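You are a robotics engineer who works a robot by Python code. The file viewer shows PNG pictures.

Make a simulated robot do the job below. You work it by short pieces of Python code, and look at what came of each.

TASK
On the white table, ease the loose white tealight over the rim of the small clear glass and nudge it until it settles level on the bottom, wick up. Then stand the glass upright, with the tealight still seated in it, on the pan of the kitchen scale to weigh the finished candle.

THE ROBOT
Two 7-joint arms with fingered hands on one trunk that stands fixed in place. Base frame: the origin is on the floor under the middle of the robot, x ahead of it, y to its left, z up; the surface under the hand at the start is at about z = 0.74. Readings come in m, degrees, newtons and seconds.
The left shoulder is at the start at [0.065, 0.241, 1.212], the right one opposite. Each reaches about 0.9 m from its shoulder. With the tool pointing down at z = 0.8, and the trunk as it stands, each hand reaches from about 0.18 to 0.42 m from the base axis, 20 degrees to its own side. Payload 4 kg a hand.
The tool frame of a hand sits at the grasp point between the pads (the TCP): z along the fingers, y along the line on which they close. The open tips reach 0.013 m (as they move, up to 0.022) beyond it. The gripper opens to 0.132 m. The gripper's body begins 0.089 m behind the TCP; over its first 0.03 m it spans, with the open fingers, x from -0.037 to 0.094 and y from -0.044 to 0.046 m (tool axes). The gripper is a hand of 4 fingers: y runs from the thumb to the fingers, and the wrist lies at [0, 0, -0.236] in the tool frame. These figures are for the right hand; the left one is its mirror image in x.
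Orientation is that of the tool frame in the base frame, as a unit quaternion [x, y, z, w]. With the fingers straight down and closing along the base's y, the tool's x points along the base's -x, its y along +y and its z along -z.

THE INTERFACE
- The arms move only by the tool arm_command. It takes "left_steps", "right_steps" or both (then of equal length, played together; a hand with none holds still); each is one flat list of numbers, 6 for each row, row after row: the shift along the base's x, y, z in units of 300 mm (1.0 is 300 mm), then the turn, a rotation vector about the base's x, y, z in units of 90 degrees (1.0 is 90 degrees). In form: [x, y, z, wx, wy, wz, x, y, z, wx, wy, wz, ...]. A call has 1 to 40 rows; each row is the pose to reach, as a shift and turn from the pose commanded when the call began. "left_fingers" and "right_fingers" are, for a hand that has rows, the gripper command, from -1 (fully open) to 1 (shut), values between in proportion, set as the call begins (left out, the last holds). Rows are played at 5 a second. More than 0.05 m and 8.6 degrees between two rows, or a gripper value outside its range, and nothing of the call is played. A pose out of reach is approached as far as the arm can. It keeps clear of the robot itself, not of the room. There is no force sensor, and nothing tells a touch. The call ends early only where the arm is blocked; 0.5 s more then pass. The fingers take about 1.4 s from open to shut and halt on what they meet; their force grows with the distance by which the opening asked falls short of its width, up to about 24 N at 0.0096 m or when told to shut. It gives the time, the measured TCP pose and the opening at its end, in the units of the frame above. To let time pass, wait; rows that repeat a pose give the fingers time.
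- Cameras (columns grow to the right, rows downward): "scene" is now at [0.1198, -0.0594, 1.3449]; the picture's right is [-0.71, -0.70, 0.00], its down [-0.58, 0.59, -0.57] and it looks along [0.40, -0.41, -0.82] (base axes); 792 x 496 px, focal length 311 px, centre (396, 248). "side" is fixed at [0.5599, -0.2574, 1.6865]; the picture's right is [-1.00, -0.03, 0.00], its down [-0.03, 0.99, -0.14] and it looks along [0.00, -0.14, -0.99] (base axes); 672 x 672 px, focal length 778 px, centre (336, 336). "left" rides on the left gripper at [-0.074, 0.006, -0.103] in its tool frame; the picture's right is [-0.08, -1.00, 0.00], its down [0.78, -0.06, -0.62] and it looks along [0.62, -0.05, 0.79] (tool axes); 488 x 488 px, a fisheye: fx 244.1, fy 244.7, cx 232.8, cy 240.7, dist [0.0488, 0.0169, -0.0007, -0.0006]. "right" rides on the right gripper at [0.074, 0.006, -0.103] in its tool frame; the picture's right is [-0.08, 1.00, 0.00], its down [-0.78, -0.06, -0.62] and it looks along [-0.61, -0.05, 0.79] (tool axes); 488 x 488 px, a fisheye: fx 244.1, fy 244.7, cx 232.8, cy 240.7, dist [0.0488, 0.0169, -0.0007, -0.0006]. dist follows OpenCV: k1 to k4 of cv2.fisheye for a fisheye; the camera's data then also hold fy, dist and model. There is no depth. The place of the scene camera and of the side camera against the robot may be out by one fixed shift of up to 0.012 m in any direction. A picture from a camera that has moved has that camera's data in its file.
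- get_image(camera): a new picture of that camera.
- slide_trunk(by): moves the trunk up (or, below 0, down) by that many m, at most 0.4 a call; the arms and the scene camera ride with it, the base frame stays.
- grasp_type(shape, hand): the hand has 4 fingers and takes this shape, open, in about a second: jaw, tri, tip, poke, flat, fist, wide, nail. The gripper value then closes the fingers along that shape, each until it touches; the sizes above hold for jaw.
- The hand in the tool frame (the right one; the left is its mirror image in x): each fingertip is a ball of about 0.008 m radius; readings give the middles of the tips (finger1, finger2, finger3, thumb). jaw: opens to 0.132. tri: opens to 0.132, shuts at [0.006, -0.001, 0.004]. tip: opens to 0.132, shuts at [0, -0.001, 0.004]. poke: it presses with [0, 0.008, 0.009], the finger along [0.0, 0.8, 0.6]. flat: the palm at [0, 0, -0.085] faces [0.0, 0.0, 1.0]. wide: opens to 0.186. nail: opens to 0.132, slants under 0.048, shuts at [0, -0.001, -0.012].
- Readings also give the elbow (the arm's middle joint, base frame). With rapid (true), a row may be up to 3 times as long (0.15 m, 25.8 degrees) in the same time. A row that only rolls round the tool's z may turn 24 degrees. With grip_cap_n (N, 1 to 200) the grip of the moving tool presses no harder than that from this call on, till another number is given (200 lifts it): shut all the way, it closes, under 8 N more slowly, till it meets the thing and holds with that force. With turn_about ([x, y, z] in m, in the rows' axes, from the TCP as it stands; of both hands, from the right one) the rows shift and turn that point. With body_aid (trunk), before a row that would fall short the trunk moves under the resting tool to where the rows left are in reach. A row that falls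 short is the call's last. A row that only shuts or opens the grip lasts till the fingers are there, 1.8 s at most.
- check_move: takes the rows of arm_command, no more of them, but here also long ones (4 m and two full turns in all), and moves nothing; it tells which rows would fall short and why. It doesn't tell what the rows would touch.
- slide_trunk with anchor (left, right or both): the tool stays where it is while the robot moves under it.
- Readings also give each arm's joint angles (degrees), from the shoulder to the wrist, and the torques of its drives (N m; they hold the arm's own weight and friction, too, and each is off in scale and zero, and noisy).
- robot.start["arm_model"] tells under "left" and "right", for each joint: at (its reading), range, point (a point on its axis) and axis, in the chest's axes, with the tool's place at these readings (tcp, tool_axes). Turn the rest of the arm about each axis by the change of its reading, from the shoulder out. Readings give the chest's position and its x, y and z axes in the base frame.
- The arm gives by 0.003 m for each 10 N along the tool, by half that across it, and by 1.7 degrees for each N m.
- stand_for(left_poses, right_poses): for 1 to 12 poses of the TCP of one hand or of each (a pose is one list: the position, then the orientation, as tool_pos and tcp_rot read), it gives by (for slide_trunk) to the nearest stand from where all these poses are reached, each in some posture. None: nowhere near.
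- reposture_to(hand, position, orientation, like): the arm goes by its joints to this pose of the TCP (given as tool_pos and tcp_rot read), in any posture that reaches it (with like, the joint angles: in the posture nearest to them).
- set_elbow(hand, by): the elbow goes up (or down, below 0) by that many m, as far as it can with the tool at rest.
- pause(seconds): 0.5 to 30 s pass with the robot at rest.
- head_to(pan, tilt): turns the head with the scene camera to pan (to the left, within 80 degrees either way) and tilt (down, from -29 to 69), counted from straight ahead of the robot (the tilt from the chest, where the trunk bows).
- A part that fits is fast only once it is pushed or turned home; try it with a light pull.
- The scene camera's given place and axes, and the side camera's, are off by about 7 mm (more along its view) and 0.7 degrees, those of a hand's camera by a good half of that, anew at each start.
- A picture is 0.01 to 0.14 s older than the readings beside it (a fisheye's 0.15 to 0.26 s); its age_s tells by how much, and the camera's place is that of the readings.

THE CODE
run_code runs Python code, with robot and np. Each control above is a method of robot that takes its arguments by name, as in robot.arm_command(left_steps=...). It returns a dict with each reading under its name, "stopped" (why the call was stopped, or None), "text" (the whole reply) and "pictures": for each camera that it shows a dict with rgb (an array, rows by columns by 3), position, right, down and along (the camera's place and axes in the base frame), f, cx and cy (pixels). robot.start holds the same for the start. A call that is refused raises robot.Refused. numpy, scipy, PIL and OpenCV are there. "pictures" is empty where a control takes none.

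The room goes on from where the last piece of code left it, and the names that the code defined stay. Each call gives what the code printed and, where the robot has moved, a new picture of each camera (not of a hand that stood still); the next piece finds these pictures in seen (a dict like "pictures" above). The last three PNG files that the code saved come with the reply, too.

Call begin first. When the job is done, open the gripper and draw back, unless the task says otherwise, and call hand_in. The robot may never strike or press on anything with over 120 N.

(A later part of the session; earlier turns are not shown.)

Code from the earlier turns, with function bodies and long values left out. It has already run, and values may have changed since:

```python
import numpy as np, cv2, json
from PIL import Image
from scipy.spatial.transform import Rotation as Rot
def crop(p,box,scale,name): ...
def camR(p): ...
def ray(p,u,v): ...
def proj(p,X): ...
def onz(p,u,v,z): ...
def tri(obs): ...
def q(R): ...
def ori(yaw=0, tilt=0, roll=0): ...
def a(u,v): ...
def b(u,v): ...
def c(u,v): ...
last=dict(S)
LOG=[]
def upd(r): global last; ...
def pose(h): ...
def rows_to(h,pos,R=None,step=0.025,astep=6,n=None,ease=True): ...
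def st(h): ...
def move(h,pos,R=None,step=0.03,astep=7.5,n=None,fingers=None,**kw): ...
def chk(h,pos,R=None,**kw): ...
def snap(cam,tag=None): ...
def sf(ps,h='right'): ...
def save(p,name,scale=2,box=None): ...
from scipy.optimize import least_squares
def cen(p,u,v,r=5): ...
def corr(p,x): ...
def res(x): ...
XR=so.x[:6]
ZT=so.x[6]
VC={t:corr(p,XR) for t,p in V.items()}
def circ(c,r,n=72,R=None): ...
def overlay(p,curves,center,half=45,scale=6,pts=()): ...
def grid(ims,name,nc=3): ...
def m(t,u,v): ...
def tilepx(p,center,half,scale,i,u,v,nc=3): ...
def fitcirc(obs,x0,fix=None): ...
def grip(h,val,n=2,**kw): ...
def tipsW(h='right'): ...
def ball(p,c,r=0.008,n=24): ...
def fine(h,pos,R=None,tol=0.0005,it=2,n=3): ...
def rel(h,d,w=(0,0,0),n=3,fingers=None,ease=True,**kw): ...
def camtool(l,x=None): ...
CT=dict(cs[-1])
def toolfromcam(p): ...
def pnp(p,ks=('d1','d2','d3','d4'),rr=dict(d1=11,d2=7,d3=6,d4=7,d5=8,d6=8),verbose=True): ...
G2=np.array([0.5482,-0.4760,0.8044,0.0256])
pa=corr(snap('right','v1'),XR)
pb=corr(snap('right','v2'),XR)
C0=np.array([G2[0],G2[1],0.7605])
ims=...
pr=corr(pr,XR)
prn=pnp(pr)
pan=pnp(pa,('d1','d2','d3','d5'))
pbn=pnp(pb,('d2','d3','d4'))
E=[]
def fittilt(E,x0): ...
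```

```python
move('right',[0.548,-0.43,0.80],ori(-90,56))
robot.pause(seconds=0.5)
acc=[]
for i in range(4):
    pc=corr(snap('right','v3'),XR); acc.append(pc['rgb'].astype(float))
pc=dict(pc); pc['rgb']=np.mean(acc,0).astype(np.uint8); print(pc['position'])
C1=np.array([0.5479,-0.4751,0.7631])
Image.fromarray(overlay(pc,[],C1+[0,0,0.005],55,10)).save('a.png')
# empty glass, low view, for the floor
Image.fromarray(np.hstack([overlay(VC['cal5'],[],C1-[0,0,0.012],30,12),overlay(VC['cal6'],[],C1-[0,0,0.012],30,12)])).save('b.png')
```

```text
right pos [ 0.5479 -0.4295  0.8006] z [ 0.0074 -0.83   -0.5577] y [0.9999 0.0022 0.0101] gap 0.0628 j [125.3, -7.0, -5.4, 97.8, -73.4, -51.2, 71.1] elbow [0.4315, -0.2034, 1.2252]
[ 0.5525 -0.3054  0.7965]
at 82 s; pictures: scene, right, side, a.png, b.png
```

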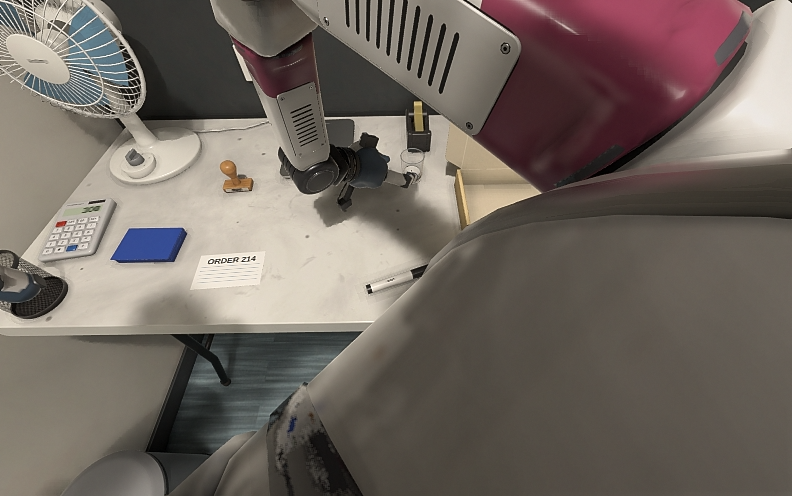

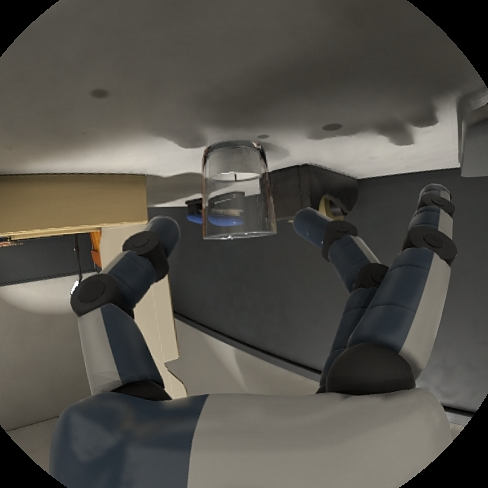

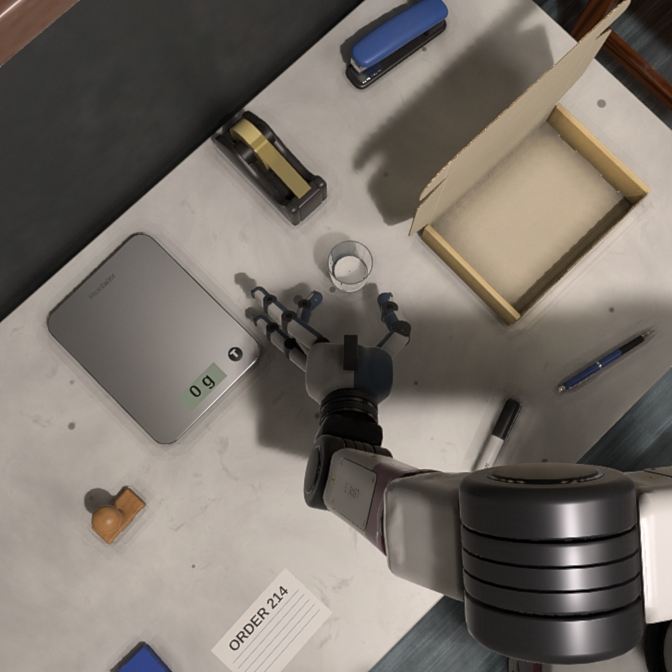

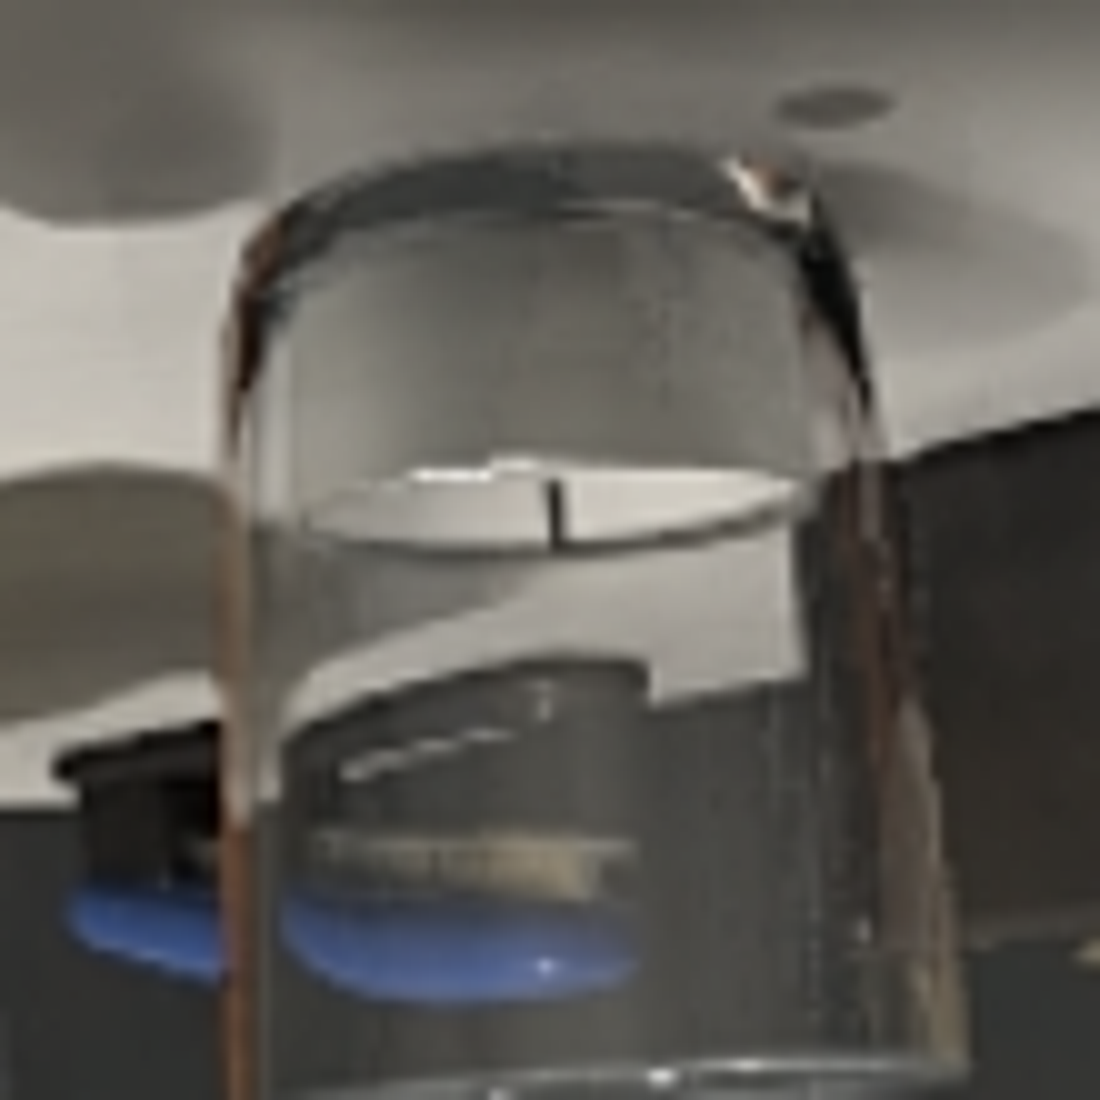

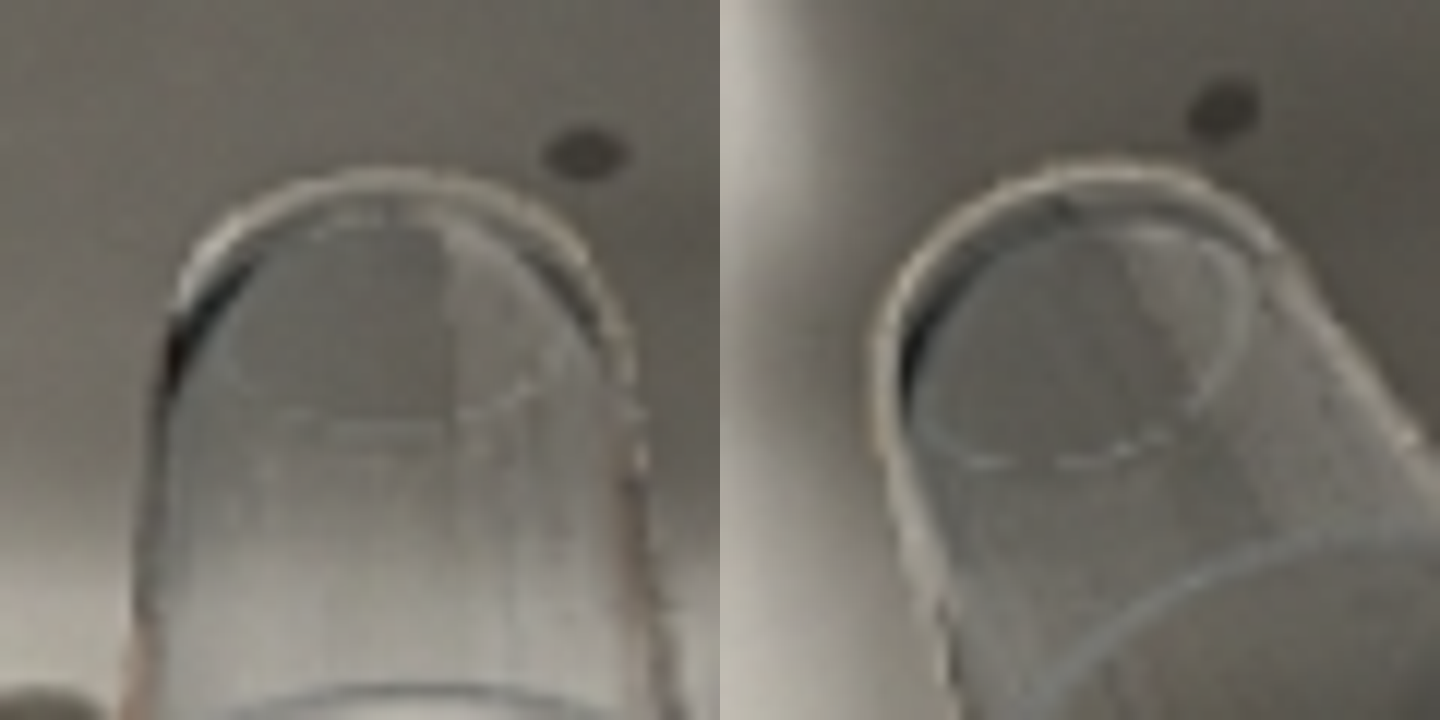

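```python
p5=pnp(VC['cal5'],('d1','d3','d4','d5'),rr=dict(d1=8,d3=5,d4=5,d5=7)); p6=pnp(VC['cal6'],('d1','d2','d3','d4','d5'),rr=dict(d1=8,d2=5,d3=5,d4=5,d5=6))
o=[(p5,)+tilepx(VC['cal5'],C1-[0,0,0.012],30,12,0,u,v,nc=2)[1:] for u,v in [(390,215),(400,428),(224,335),(562,335),(310,233),(290,412),(510,400)]]
o+=[(p6,)+tilepx(VC['cal6'],C1-[0,0,0.012],30,12,1,u,v,nc=2)[1:] for u,v in [(1150,232),(1030,466),(925,420),(1247,295),(1180,425),(1010,275)]]
F,e=fitcirc(o,np.array([0.548,-0.4755,0.747,0.018])); print('floor circle',F,e)
# level view: align by the rim and the dots
pcn=pnp(pc,('d1','d2','d4'),rr=dict(d1=12,d2=12,d4=8))
im=overlay(pcn,[circ(F[:3],F[3],48),circ(C1,0.0185,48),circ(G2[:3],G2[3],48),circ([G2[0],G2[1],ZT],0.020,48)],C1+[0,0,0.005],55,10)
Image.fromarray(im).save('a.png')
```

```text
pnp [-0.62  0.15 -0.82] [-0.01 -0.09 -0.01] res [ 0.1  -0.06 -0.05 -0.06 -0.11  0.16 -0.01 -0.02] before [-0.69 -0.12 -1.48 -0.28 -1.01  0.15 -1.13 -0.7 ]
pnp [ 0.04 -0.2  -0.1 ] [ 0.07 -0.01 -0.02] res [-0.03 -0.15 -0.2   0.07  0.02  0.01  0.1  -0.03  0.1   0.05] before [-0.04 -0.62 -0.27 -0.4  -0.07 -0.46  0.08 -0.48  0.04 -0.5 ]
floor circle [ 0.5487 -0.4806  0.7417  0.0169] 0.7407644257735673
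pnp [-0.89 -0.41 -1.72] [ 0.73  0.44 -0.46] res [-0.23  0.27 -0.27  0.58  0.73 -1.29] before [ 0.58 -5.75 -4.14 -3.97  0.66 -6.48]
at 82 s; pictures: a.png
```

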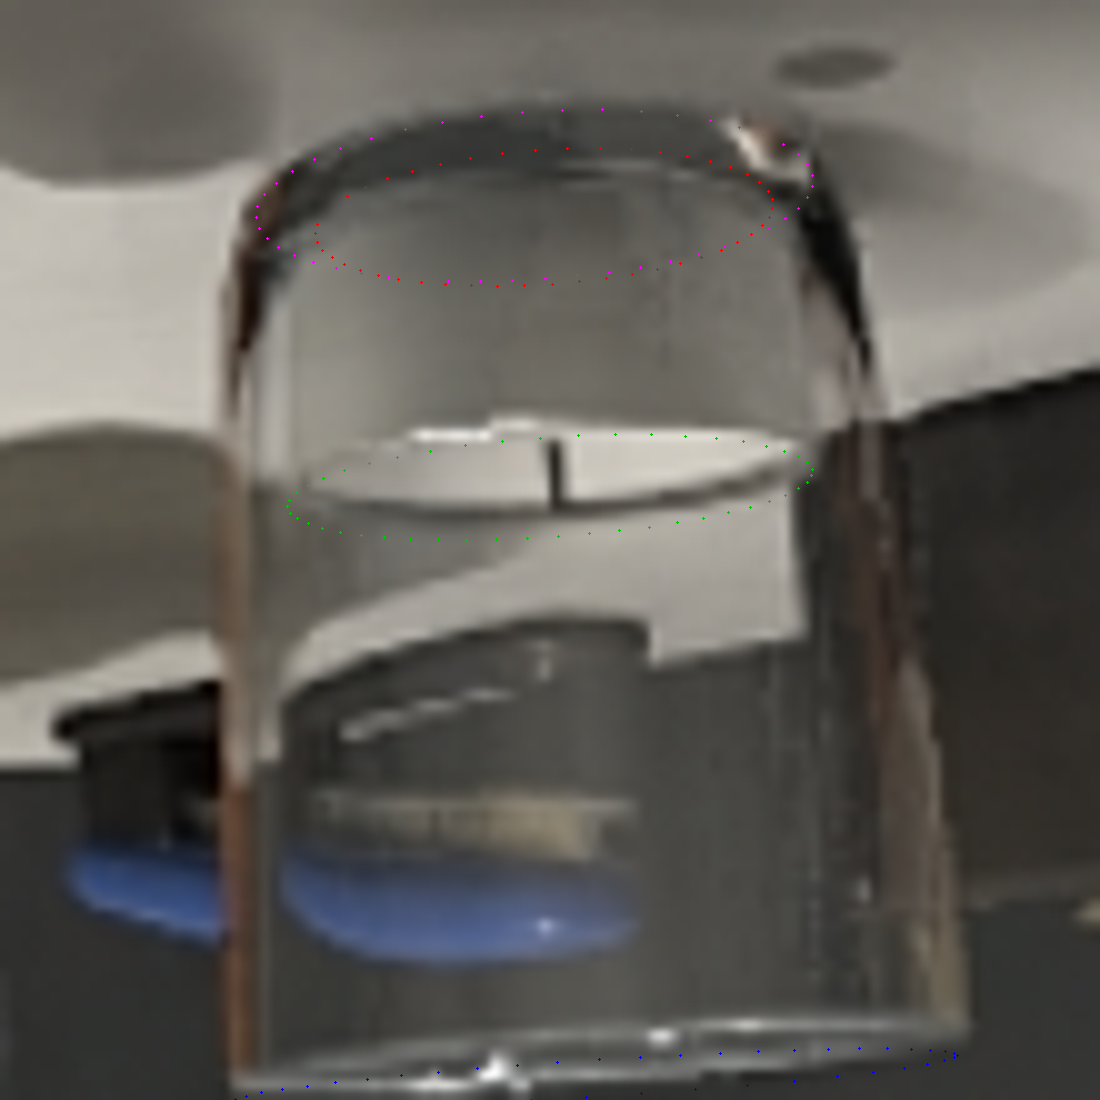

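```python
print('floor on axis',fitcirc(o,np.array([0.548,-0.4755,0.747,0.018]),fix={0:0.5482,1:-0.4757}))
rel('right',[0,0.03,0.03],n=4)
move('right',[0.58,-0.33,0.88],ori(-135,0))
upd(robot.grasp_type(shape='poke',hand='right')); print(last['right_fingertips'],last['right_finger_gap'])
robot.pause(seconds=0.5)
p=corr(snap('right','poke'),XR); save(p,'a.png',2)
ps=snap('scene','poke'); save(ps,'b.png',7,(290,50,430,200))
```

```text
floor on axis (array([ 0.5482, -0.4757,  0.7462,  0.0165]), np.float64(0.7921552388056964))
right pos [ 0.5473 -0.3999  0.8307] z [ 0.0049 -0.83   -0.5577] y [1.     0.0008 0.0076] gap 0.0628 j [130.7, -8.5, -1.6, 100.7, -70.8, -54.7, 69.5] elbow [0.4258, -0.1916, 1.2545]
right pos [ 0.5801 -0.3312  0.88  ] z [-0.0037 -0.0015 -1.    ] y [ 0.7106 -0.7036 -0.0015] gap 0.0628 j [147.9, 27.2, 11.7, 97.5, -40.5, -45.3, 64.4] elbow [0.3494, -0.3923, 1.3244]
[[0.0226, 0.0089, -0.0305], [0.0001, 0.0119, -0.0294], [-0.0233, 0.0095, -0.0318], [0.0009, 0.0044, 0.0027]] 0.0
at 89 s; pictures: scene, right, side, a.png, b.png
```

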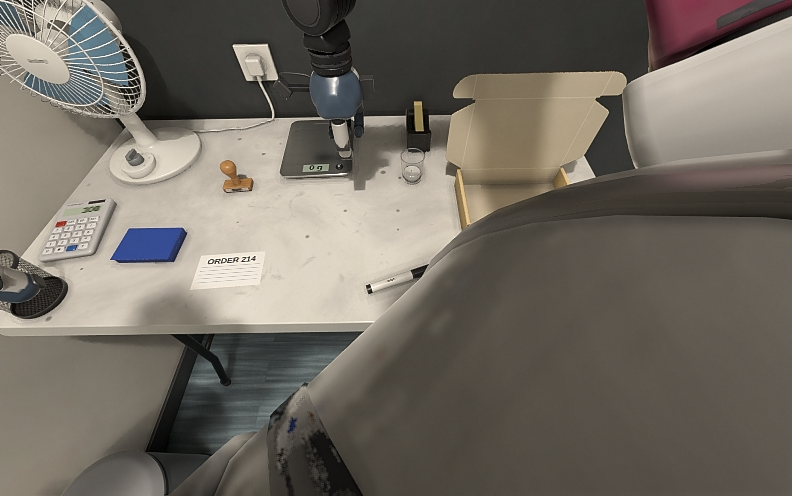

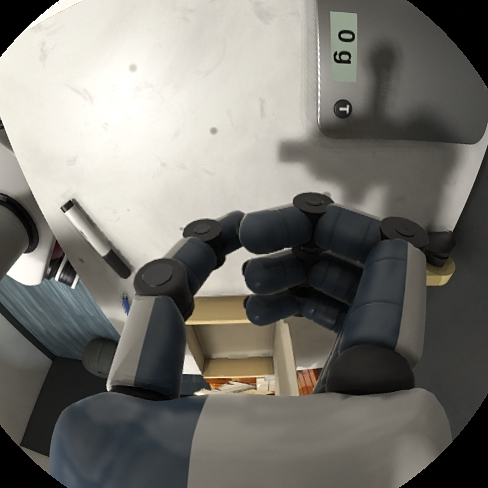

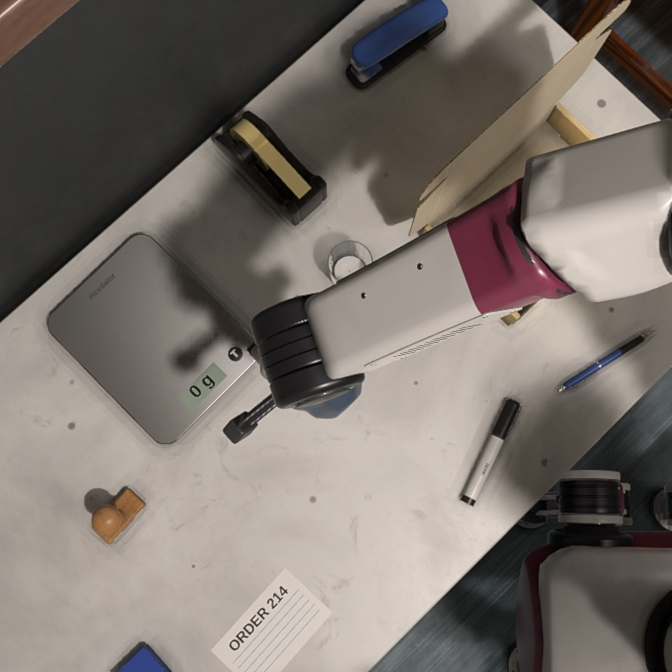

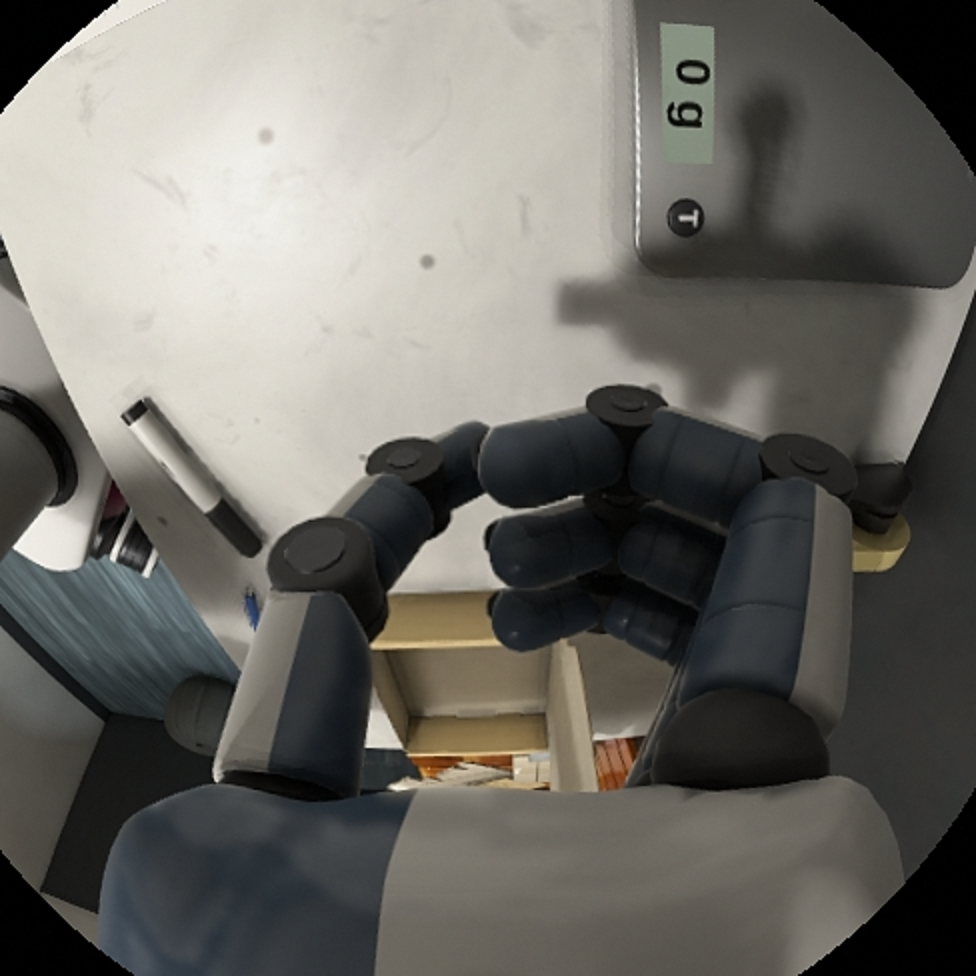

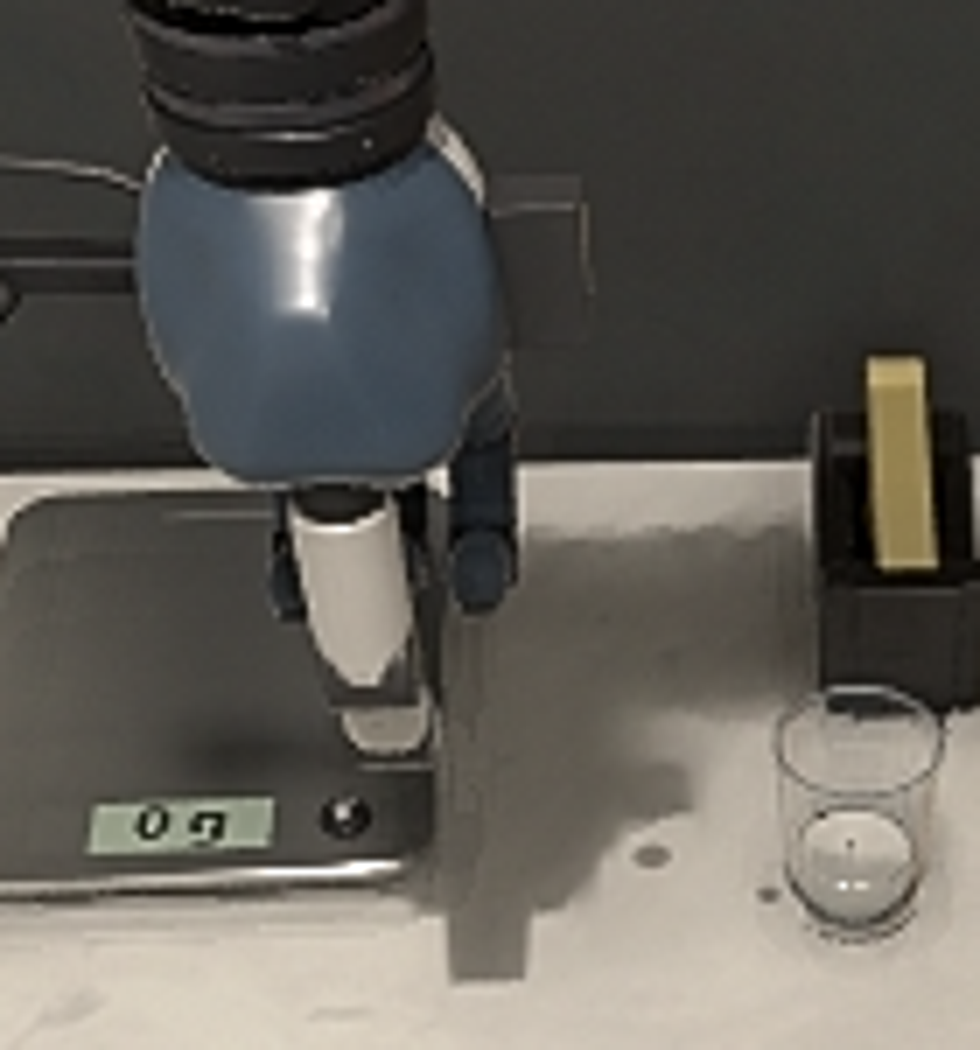

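```python
upd(robot.grasp_type(shape='jaw',hand='right')); print(last['right_fingertips'],last['right_finger_gap'])
move('right',[0.565,-0.36,0.87],ori(-12,0))
robot.pause(seconds=0.5)
p=corr(snap('right','jaw'),XR)
def onx(u,v,x):
    o_,d_=ray(CT,u,v); return o_+d_*(x-o_[0])/d_[0]
for x in (0.009,0.012):
    print(x,'distal joint',onx(98,246,x),'edge',onx(82,250,x),onx(116,241,x),'mid joint',onx(91.5,290,x),'edge',onx(73,297,x),onx(120,283,x))
ctp=dict(CT); ctp['rgb']=p['rgb']
th=np.array(last['right_fingertips'][3])
Image.fromarray(overlay(ctp,[ball(ctp,th)],th+[0,0.005,-0.03],80,6)).save('a.png')
ps=snap('scene','jaw'); save(ps,'b.png',7,(300,50,450,200))
```

```text
[[0.023, 0.0692, 0.0057], [0.0001, 0.0692, 0.006], [-0.0233, 0.069, 0.0064], [-0.0008, -0.0712, 0.0052]] 0.1287
right pos [ 0.5658 -0.359   0.8691] z [-0.0018  0.0022 -1.    ] y [0.2128 0.9771 0.0018] gap 0.1316 j [141.8, 46.3, 28.7, 99.3, -65.3, -58.2, -46.3] elbow [0.317, -0.4784, 1.263]
0.009 distal joint [ 0.009  -0.0688 -0.0159] edge [ 0.009  -0.0777 -0.0183] [ 0.009  -0.0593 -0.0128] mid joint [ 0.009  -0.0583 -0.0449] edge [ 0.009  -0.066  -0.0488] [ 0.009  -0.046  -0.0411]
0.012 distal joint [ 0.012  -0.0654 -0.0198] edge [ 0.012  -0.0739 -0.0221] [ 0.012  -0.0564 -0.0168] mid joint [ 0.012  -0.0554 -0.0475] edge [ 0.012  -0.0627 -0.0513] [ 0.012  -0.0436 -0.0439]
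at 96 s; pictures: scene, right, side, a.png, b.png
```

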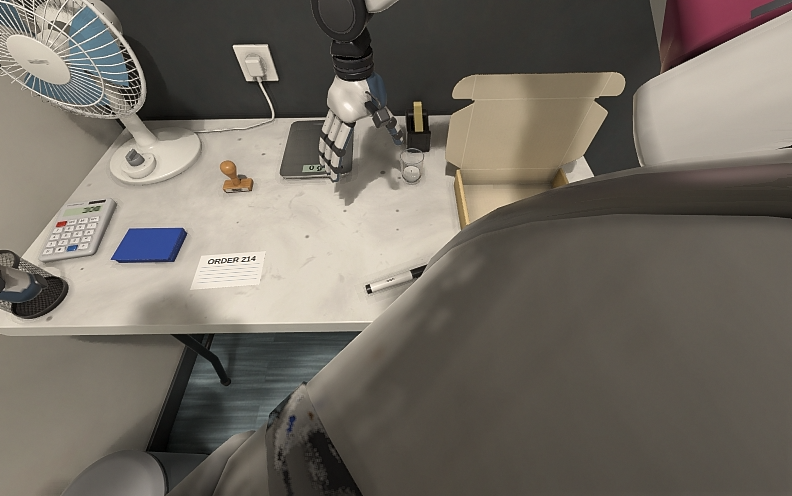

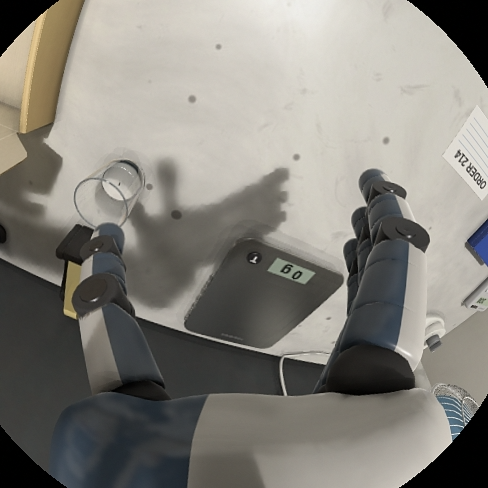

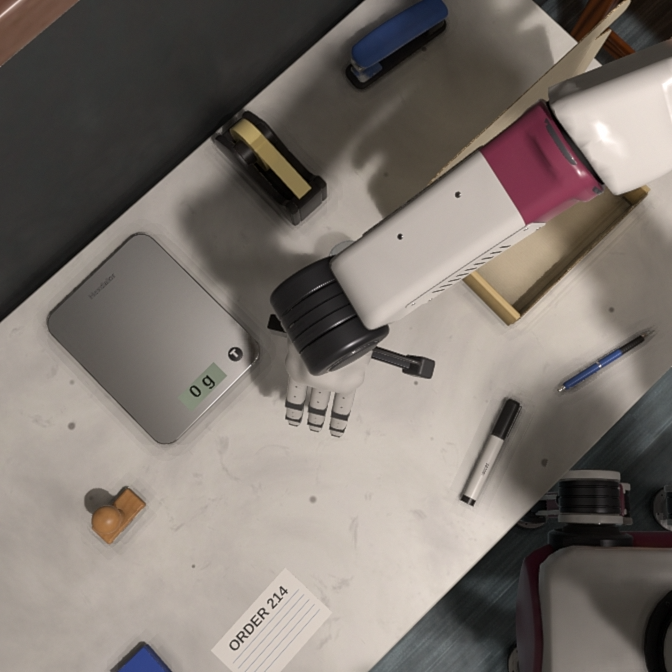

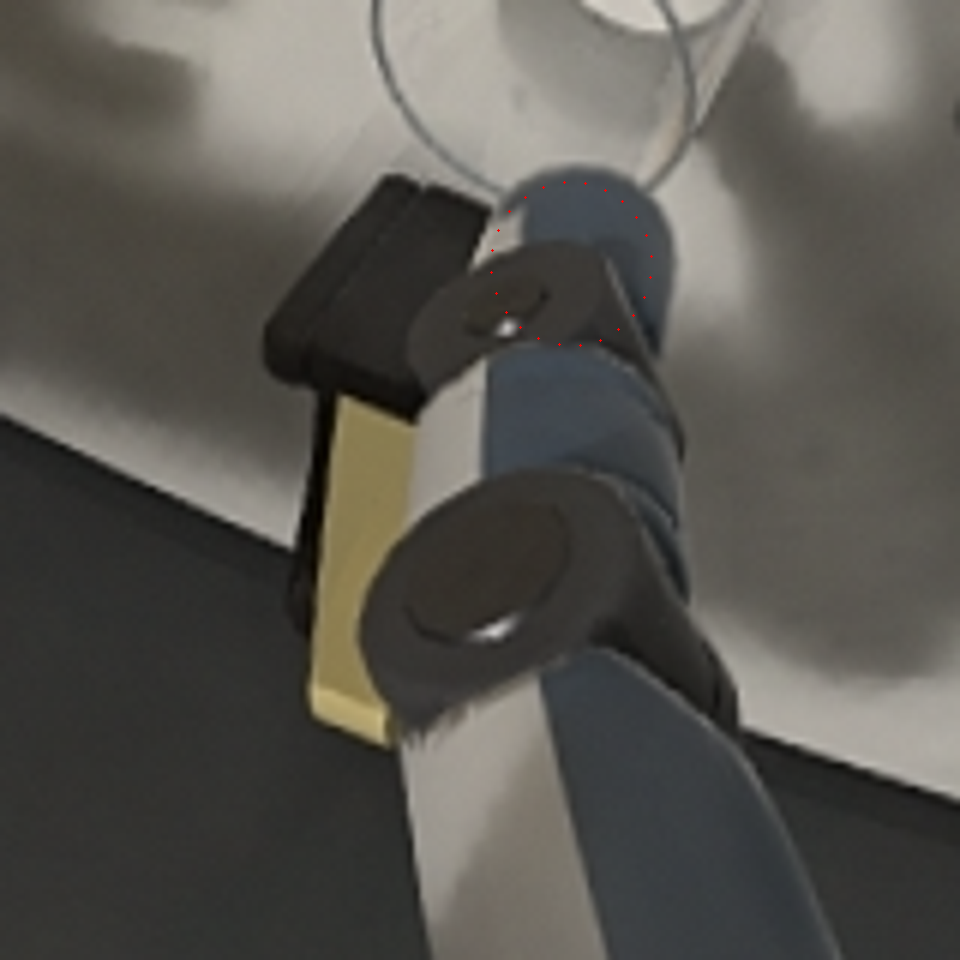

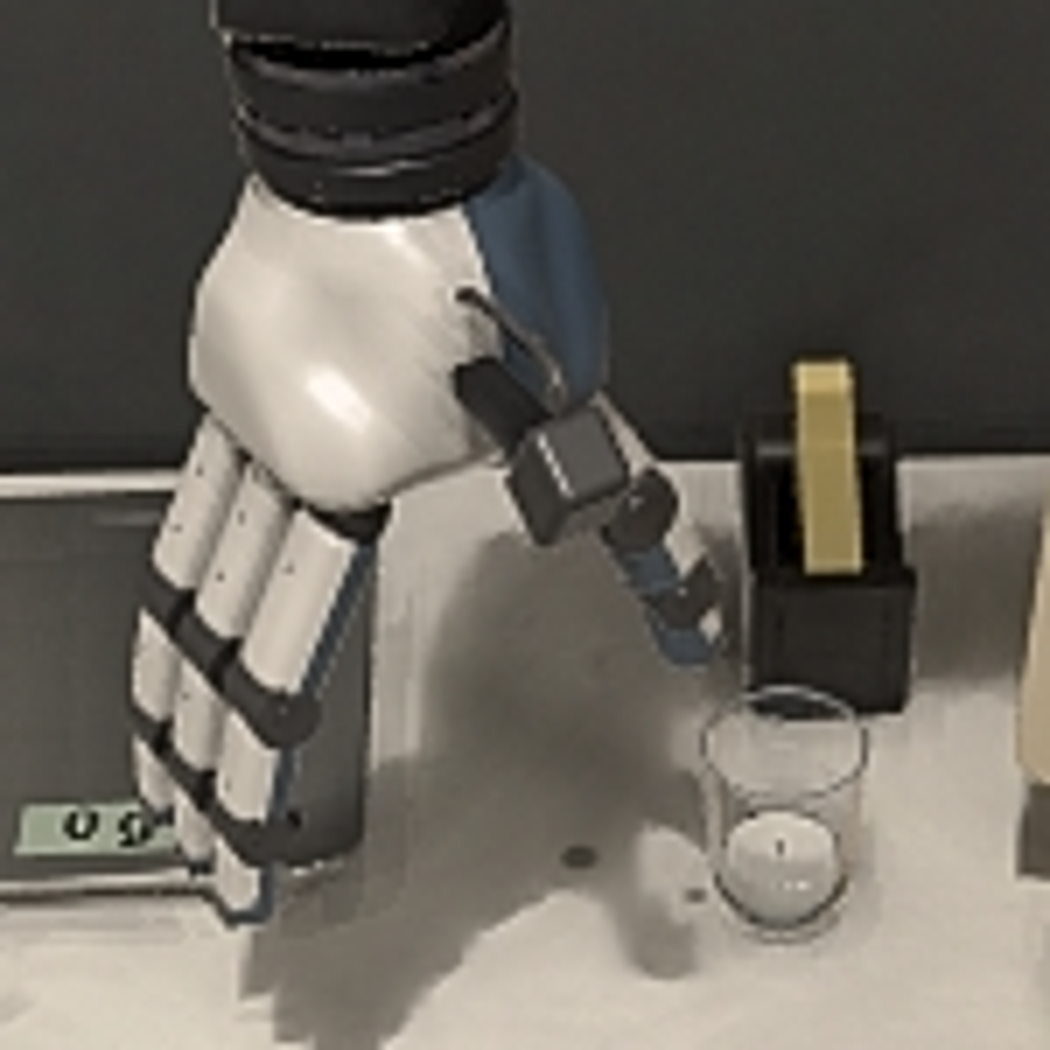

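```python
p=pnp(p,('d1','d2','d3','d5'),rr=dict(d1=8,d2=7,d3=5,d5=6)); Pc,Rc=toolfromcam(p)
TH=np.array([-0.0002,-0.0753,0.004])
ydir=Rc.as_matrix()[:,1].copy(); ydir[2]=0
GA=np.array([0.5481,-0.4757])
thw=Pc+Rc.apply(TH); print('thumb',thw)
d=np.r_[GA-0.005*ydir[:2]-thw[:2],0.825-thw[2]]; print(d)
rel('right',[d[0],d[1],d[2]*0.5],n=5); rel('right',[0,0,d[2]*0.5],n=3)
robot.pause(seconds=0.6)
def look(tag,ks=('d2','d3','d5')):
    p=pnp(corr(snap('right',tag),XR),ks,rr=dict(d1=10,d2=8,d3=6,d4=6,d5=7)); Pc,Rc=toolfromcam(p); thw=Pc+Rc.apply(TH)
    e=thw[:2]-GA; print('thumb',thw,'off y,x (mm)',1e3*e@ydir[:2],1e3*e@Rc.as_matrix()[:2,0],'tips',last['right_fingertips'][3],'tq',last['right_joint torques'])
    Image.fromarray(overlay(p,[circ(G2[:3],G2[3],60),circ([GA[0],GA[1],0.7625],0.0185,48),ball(p,thw)],[GA[0],GA[1],0.785],65,7)).save('a.png')
    ps=snap('scene',tag); save(ps,'b.png',12,(375,125,450,200))
    return p,thw
p,thw=look('n1')
```

```text
pnp [ 0.31 -0.43  0.17] [ 0.03  0.07 -0.01] res [ 0.27  0.07 -0.08 -0.33 -0.01  0.12 -0.13  0.12] before [ 0.88 -0.43  0.57 -0.78  0.61 -0.27  0.4  -0.38]
thumb [ 0.5482 -0.4331  0.8659]
[-0.0012 -0.0475 -0.0409]
right pos [ 0.5641 -0.4051  0.849 ] z [-0.0038  0.0024 -1.    ] y [0.2109 0.9775 0.0016] gap 0.1316 j [140.2, 50.9, 26.8, 95.7, -66.8, -57.9, -52.6] elbow [0.3074, -0.5009, 1.2452]
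right pos [ 0.5639 -0.4056  0.8299] z [-0.004   0.0004 -1.    ] y [ 0.2128  0.9771 -0.0004] gap 0.1316 j [137.7, 50.1, 26.5, 95.1, -67.3, -55.3, -52.3] elbow [0.3124, -0.4962, 1.2365]
pnp [-0.44 -0.06 -0.05] [-0.04 -0.04  0.05] res [-0.04 -0.32 -0.07  0.22  0.08  0.13] before [-0.66 -0.24 -0.65  0.31 -0.45  0.29]
thumb [ 0.5474 -0.4796  0.8257] off y,x (mm) -3.9852228586936653 -0.18376680224214934 tips [-0.0003, -0.0762, 0.003] tq [14.92, -6.08, 6.08, -2.13, 0.1, 0.1, 0.11]
at 99 s; pictures: scene, right, side, a.png, b.png
```

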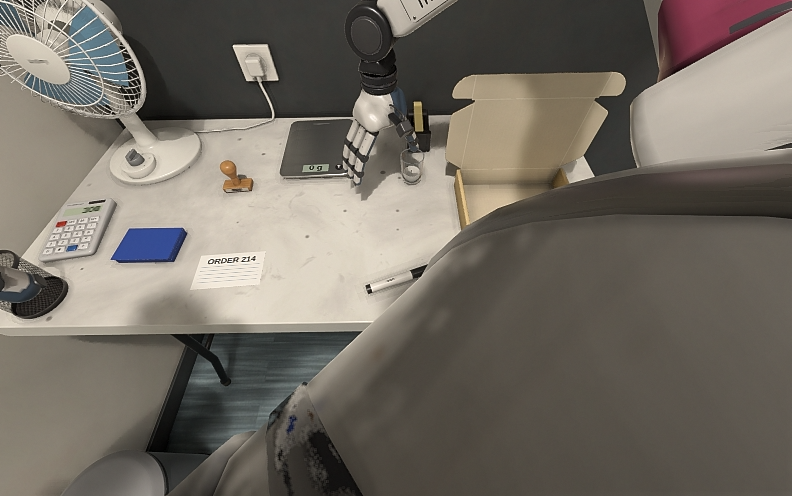

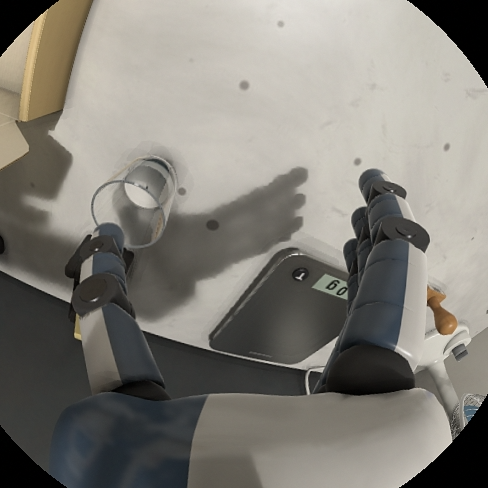

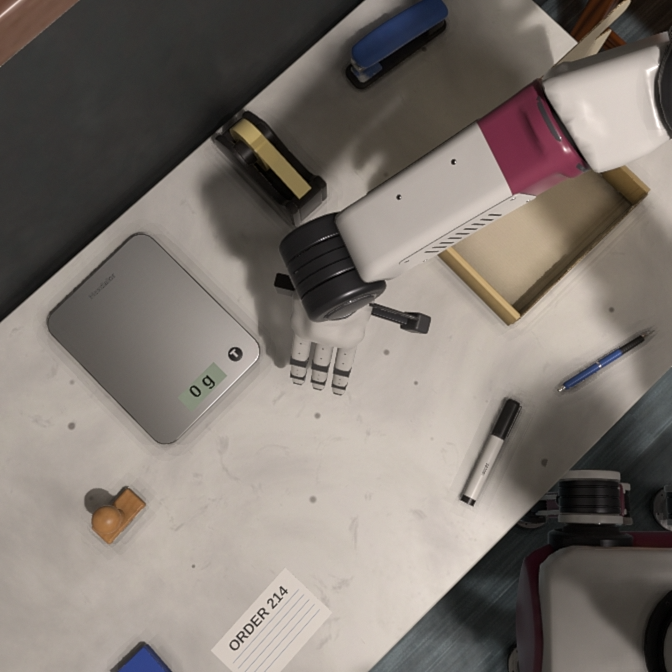

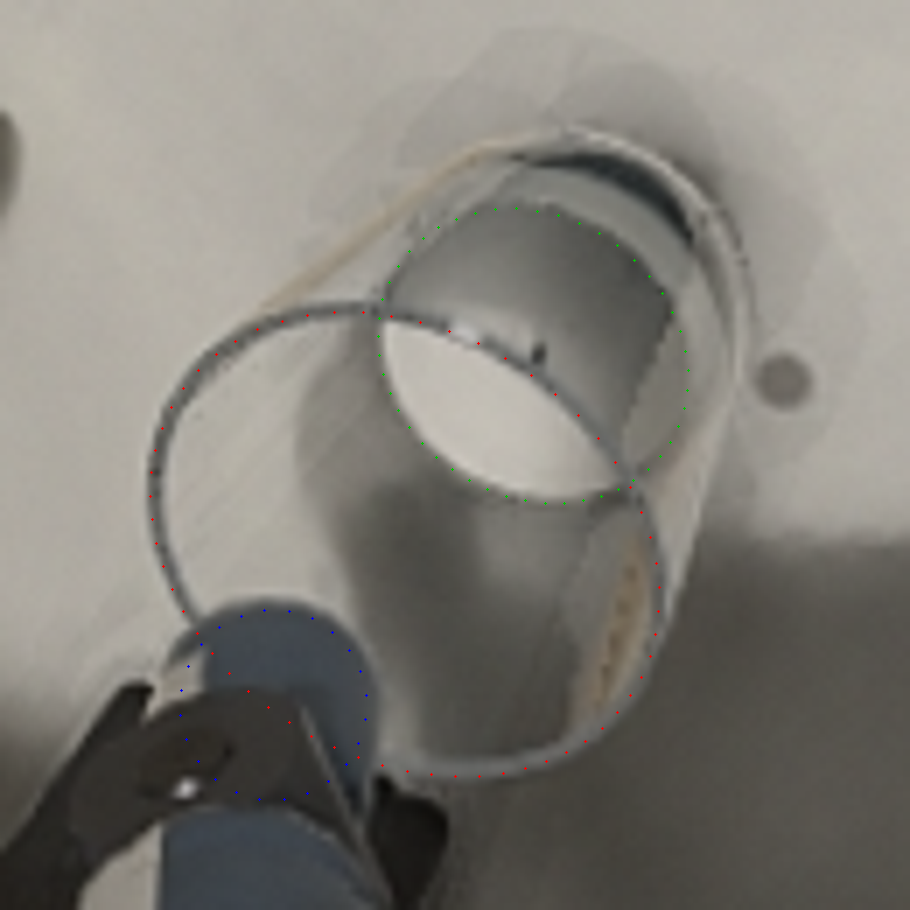

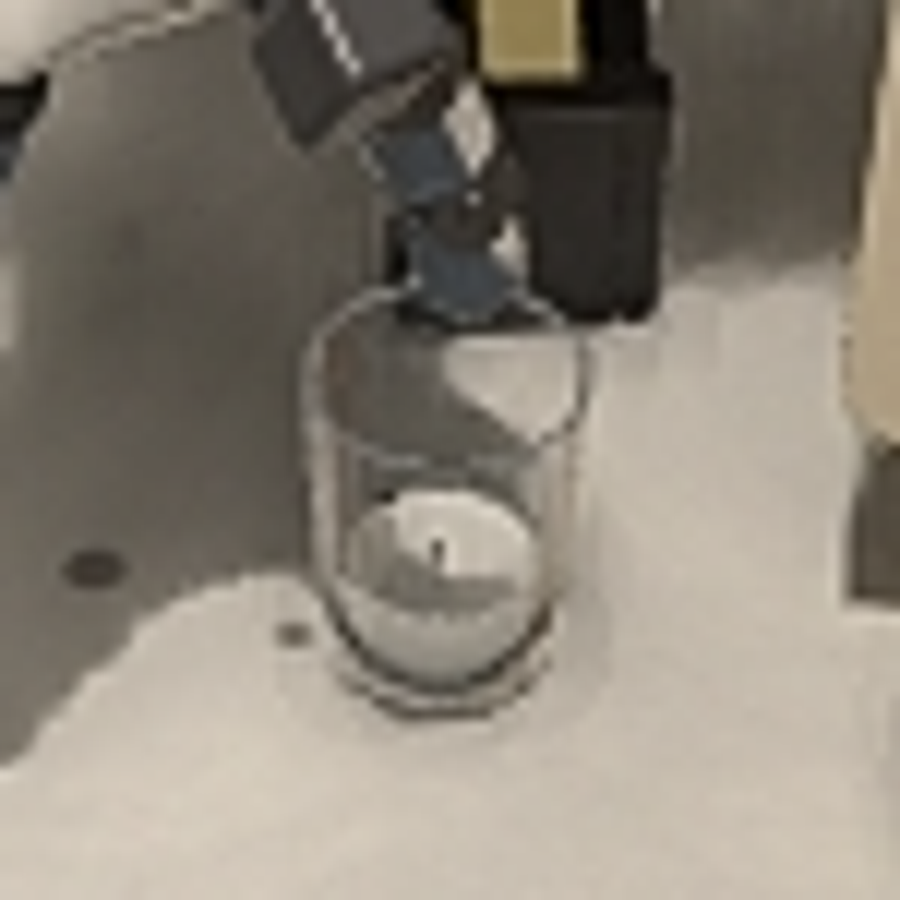

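```python
rel('right',-0.004*ydir+[0,0,-0.044],n=12)
robot.pause(seconds=0.6)
p,thw=look('n2',('d2','d3'))
```

```text
right pos [ 0.5634 -0.4104  0.7843] z [-0.004   0.0004 -1.    ] y [ 0.2128  0.9771 -0.0004] gap 0.1316 j [133.0, 49.5, 25.9, 93.9, -68.7, -50.5, -52.1] elbow [0.326, -0.4937, 1.213]
pnp [-0.3  -1.04 -0.96] [ 0.12 -0.06  0.06] res [-0.18 -0.13  0.16  0.06] before [-0.71 -3.16 -0.14 -3.09]
thumb [ 0.5464 -0.4833  0.7814] off y,x (mm) -7.836999377817953 0.03203782294622947 tips [-0.0003, -0.0762, 0.003] tq [15.01, -5.31, 5.53, -1.9, 0.02, 0.08, 0.04]
at 102 s; pictures: scene, right, side, a.png, b.png
```

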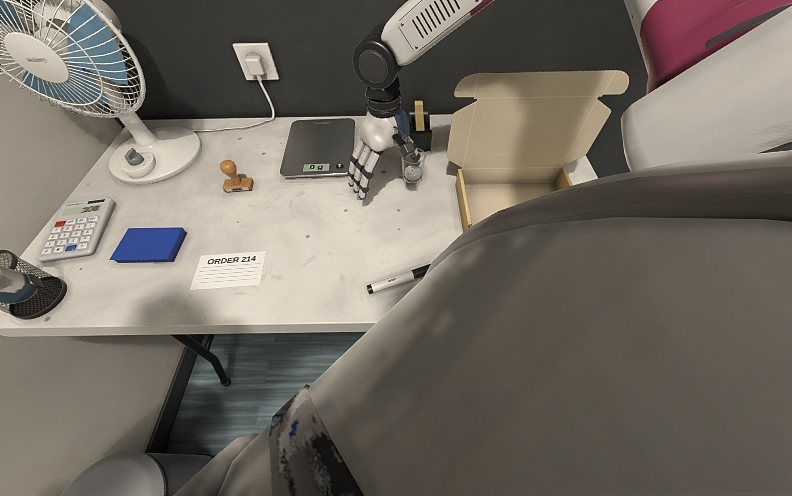

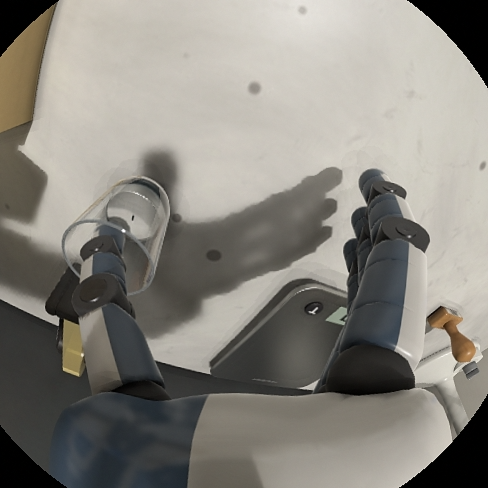

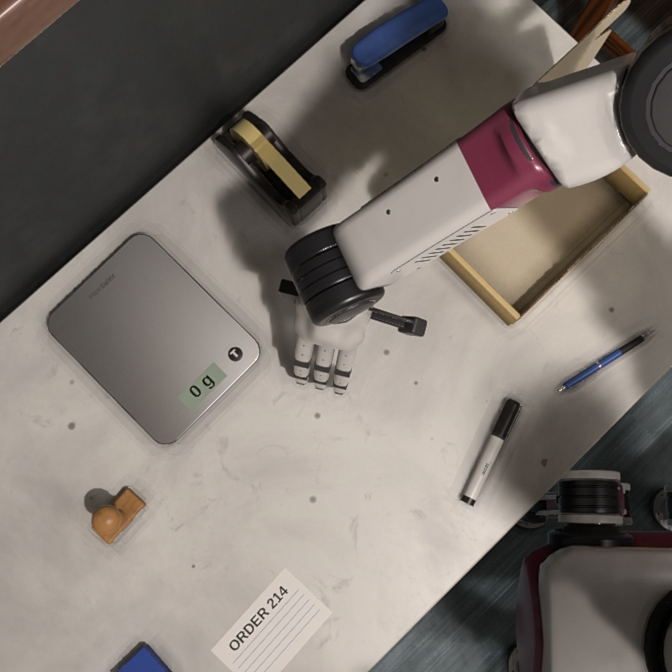

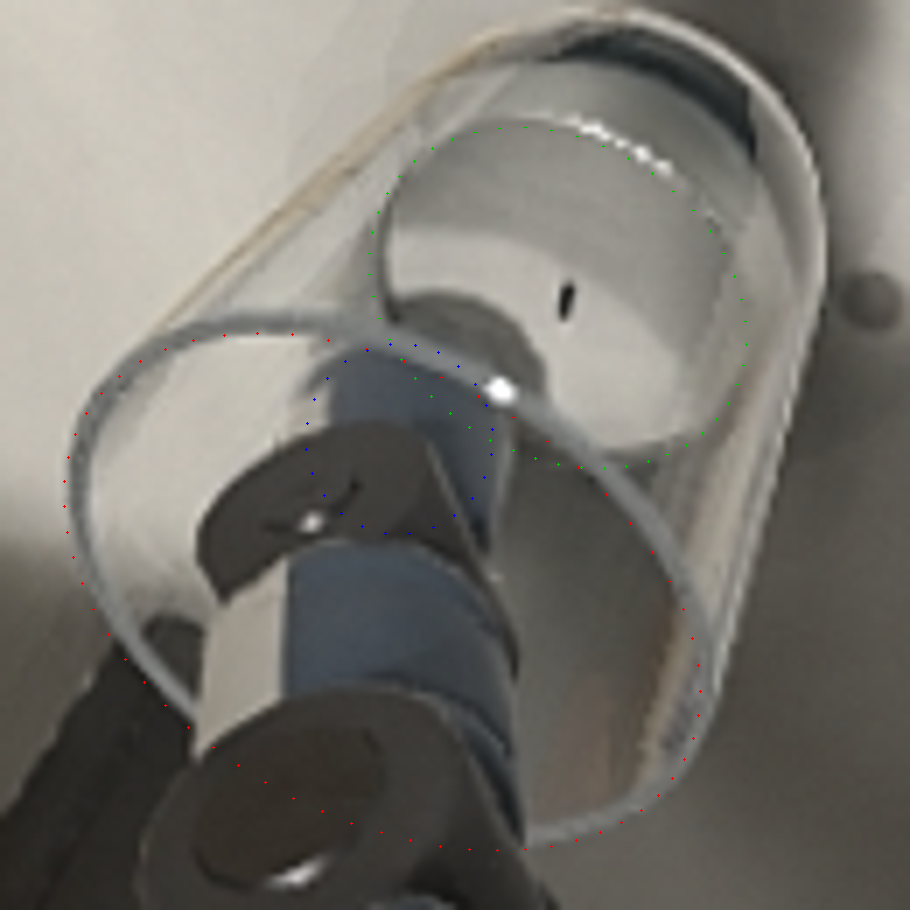

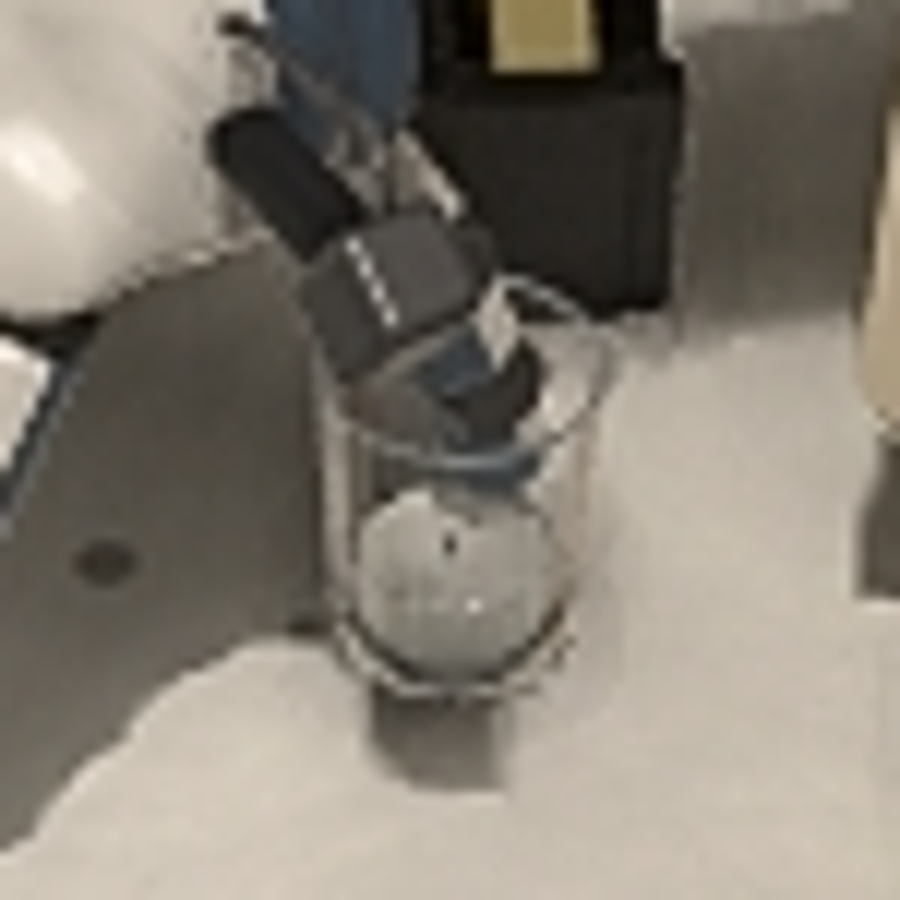

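```python
rel('right',-0.0012*ydir+[0,0,-0.0075],n=5)
def tq(n=3):
    a=[]
    for i in range(n):
        r=upd(robot.pause(seconds=0.5)); a.append(r['right_joint torques'])
    return np.mean(a,0)
t0=tq(); print('t0',t0.round(2)); p,thw=look('n3',('d2','d3'))
for i in range(4):
    rel('right',[0,0,-0.001],n=2); t=tq(2); print('dtq',(t-t0).round(2)); p,thw=look('n4',('d2','d3'))
    if (t-t0)[0]<-1.0: break
```

```text
right pos [ 0.5642 -0.4123  0.7776] z [-0.004   0.0004 -1.    ] y [ 0.2128  0.9771 -0.0004] gap 0.1316 j [131.9, 49.3, 25.9, 93.3, -68.8, -49.6, -52.2] elbow [0.3281, -0.491, 1.2107]
t0 [15.72 -4.53  5.47 -1.72  0.04 -0.01  0.06]
Traceback (most recent call last):
  File "code32", line 8, in <module>
    t0=tq(); print('t0',t0.round(2)); p,thw=look('n3',('d2','d3'))
                                            ~~~~^^^^^^^^^^^^^^^^^^
  File "code30", line 11, in look
    p=pnp(corr(snap('right',tag),XR),ks,rr=dict(d1=10,d2=8,d3=6,d4=6,d5=7)); Pc,Rc=toolfromcam(p); thw=Pc+Rc.apply(TH)
  File "code20", line 5, in pnp
    u,v=proj(p,DOT[k])[0]; ob.append((k,)+cen(p,u,v,rr[k]))
                                          ~~~^^^^^^^^^^^^^
  File "code10", line 17, in cen
    A=np.c_[np.ones(ring.sum()),xx[ring],yy[ring]]; co=np.linalg.lstsq(A,w[ring],rcond=None)[0]
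                                                                         ~^^^^^^
IndexError: boolean index did not match indexed array along axis 0; size of axis is 0 but size of corresponding boolean axis is 13
at 105 s; pictures: scene, right, side
```

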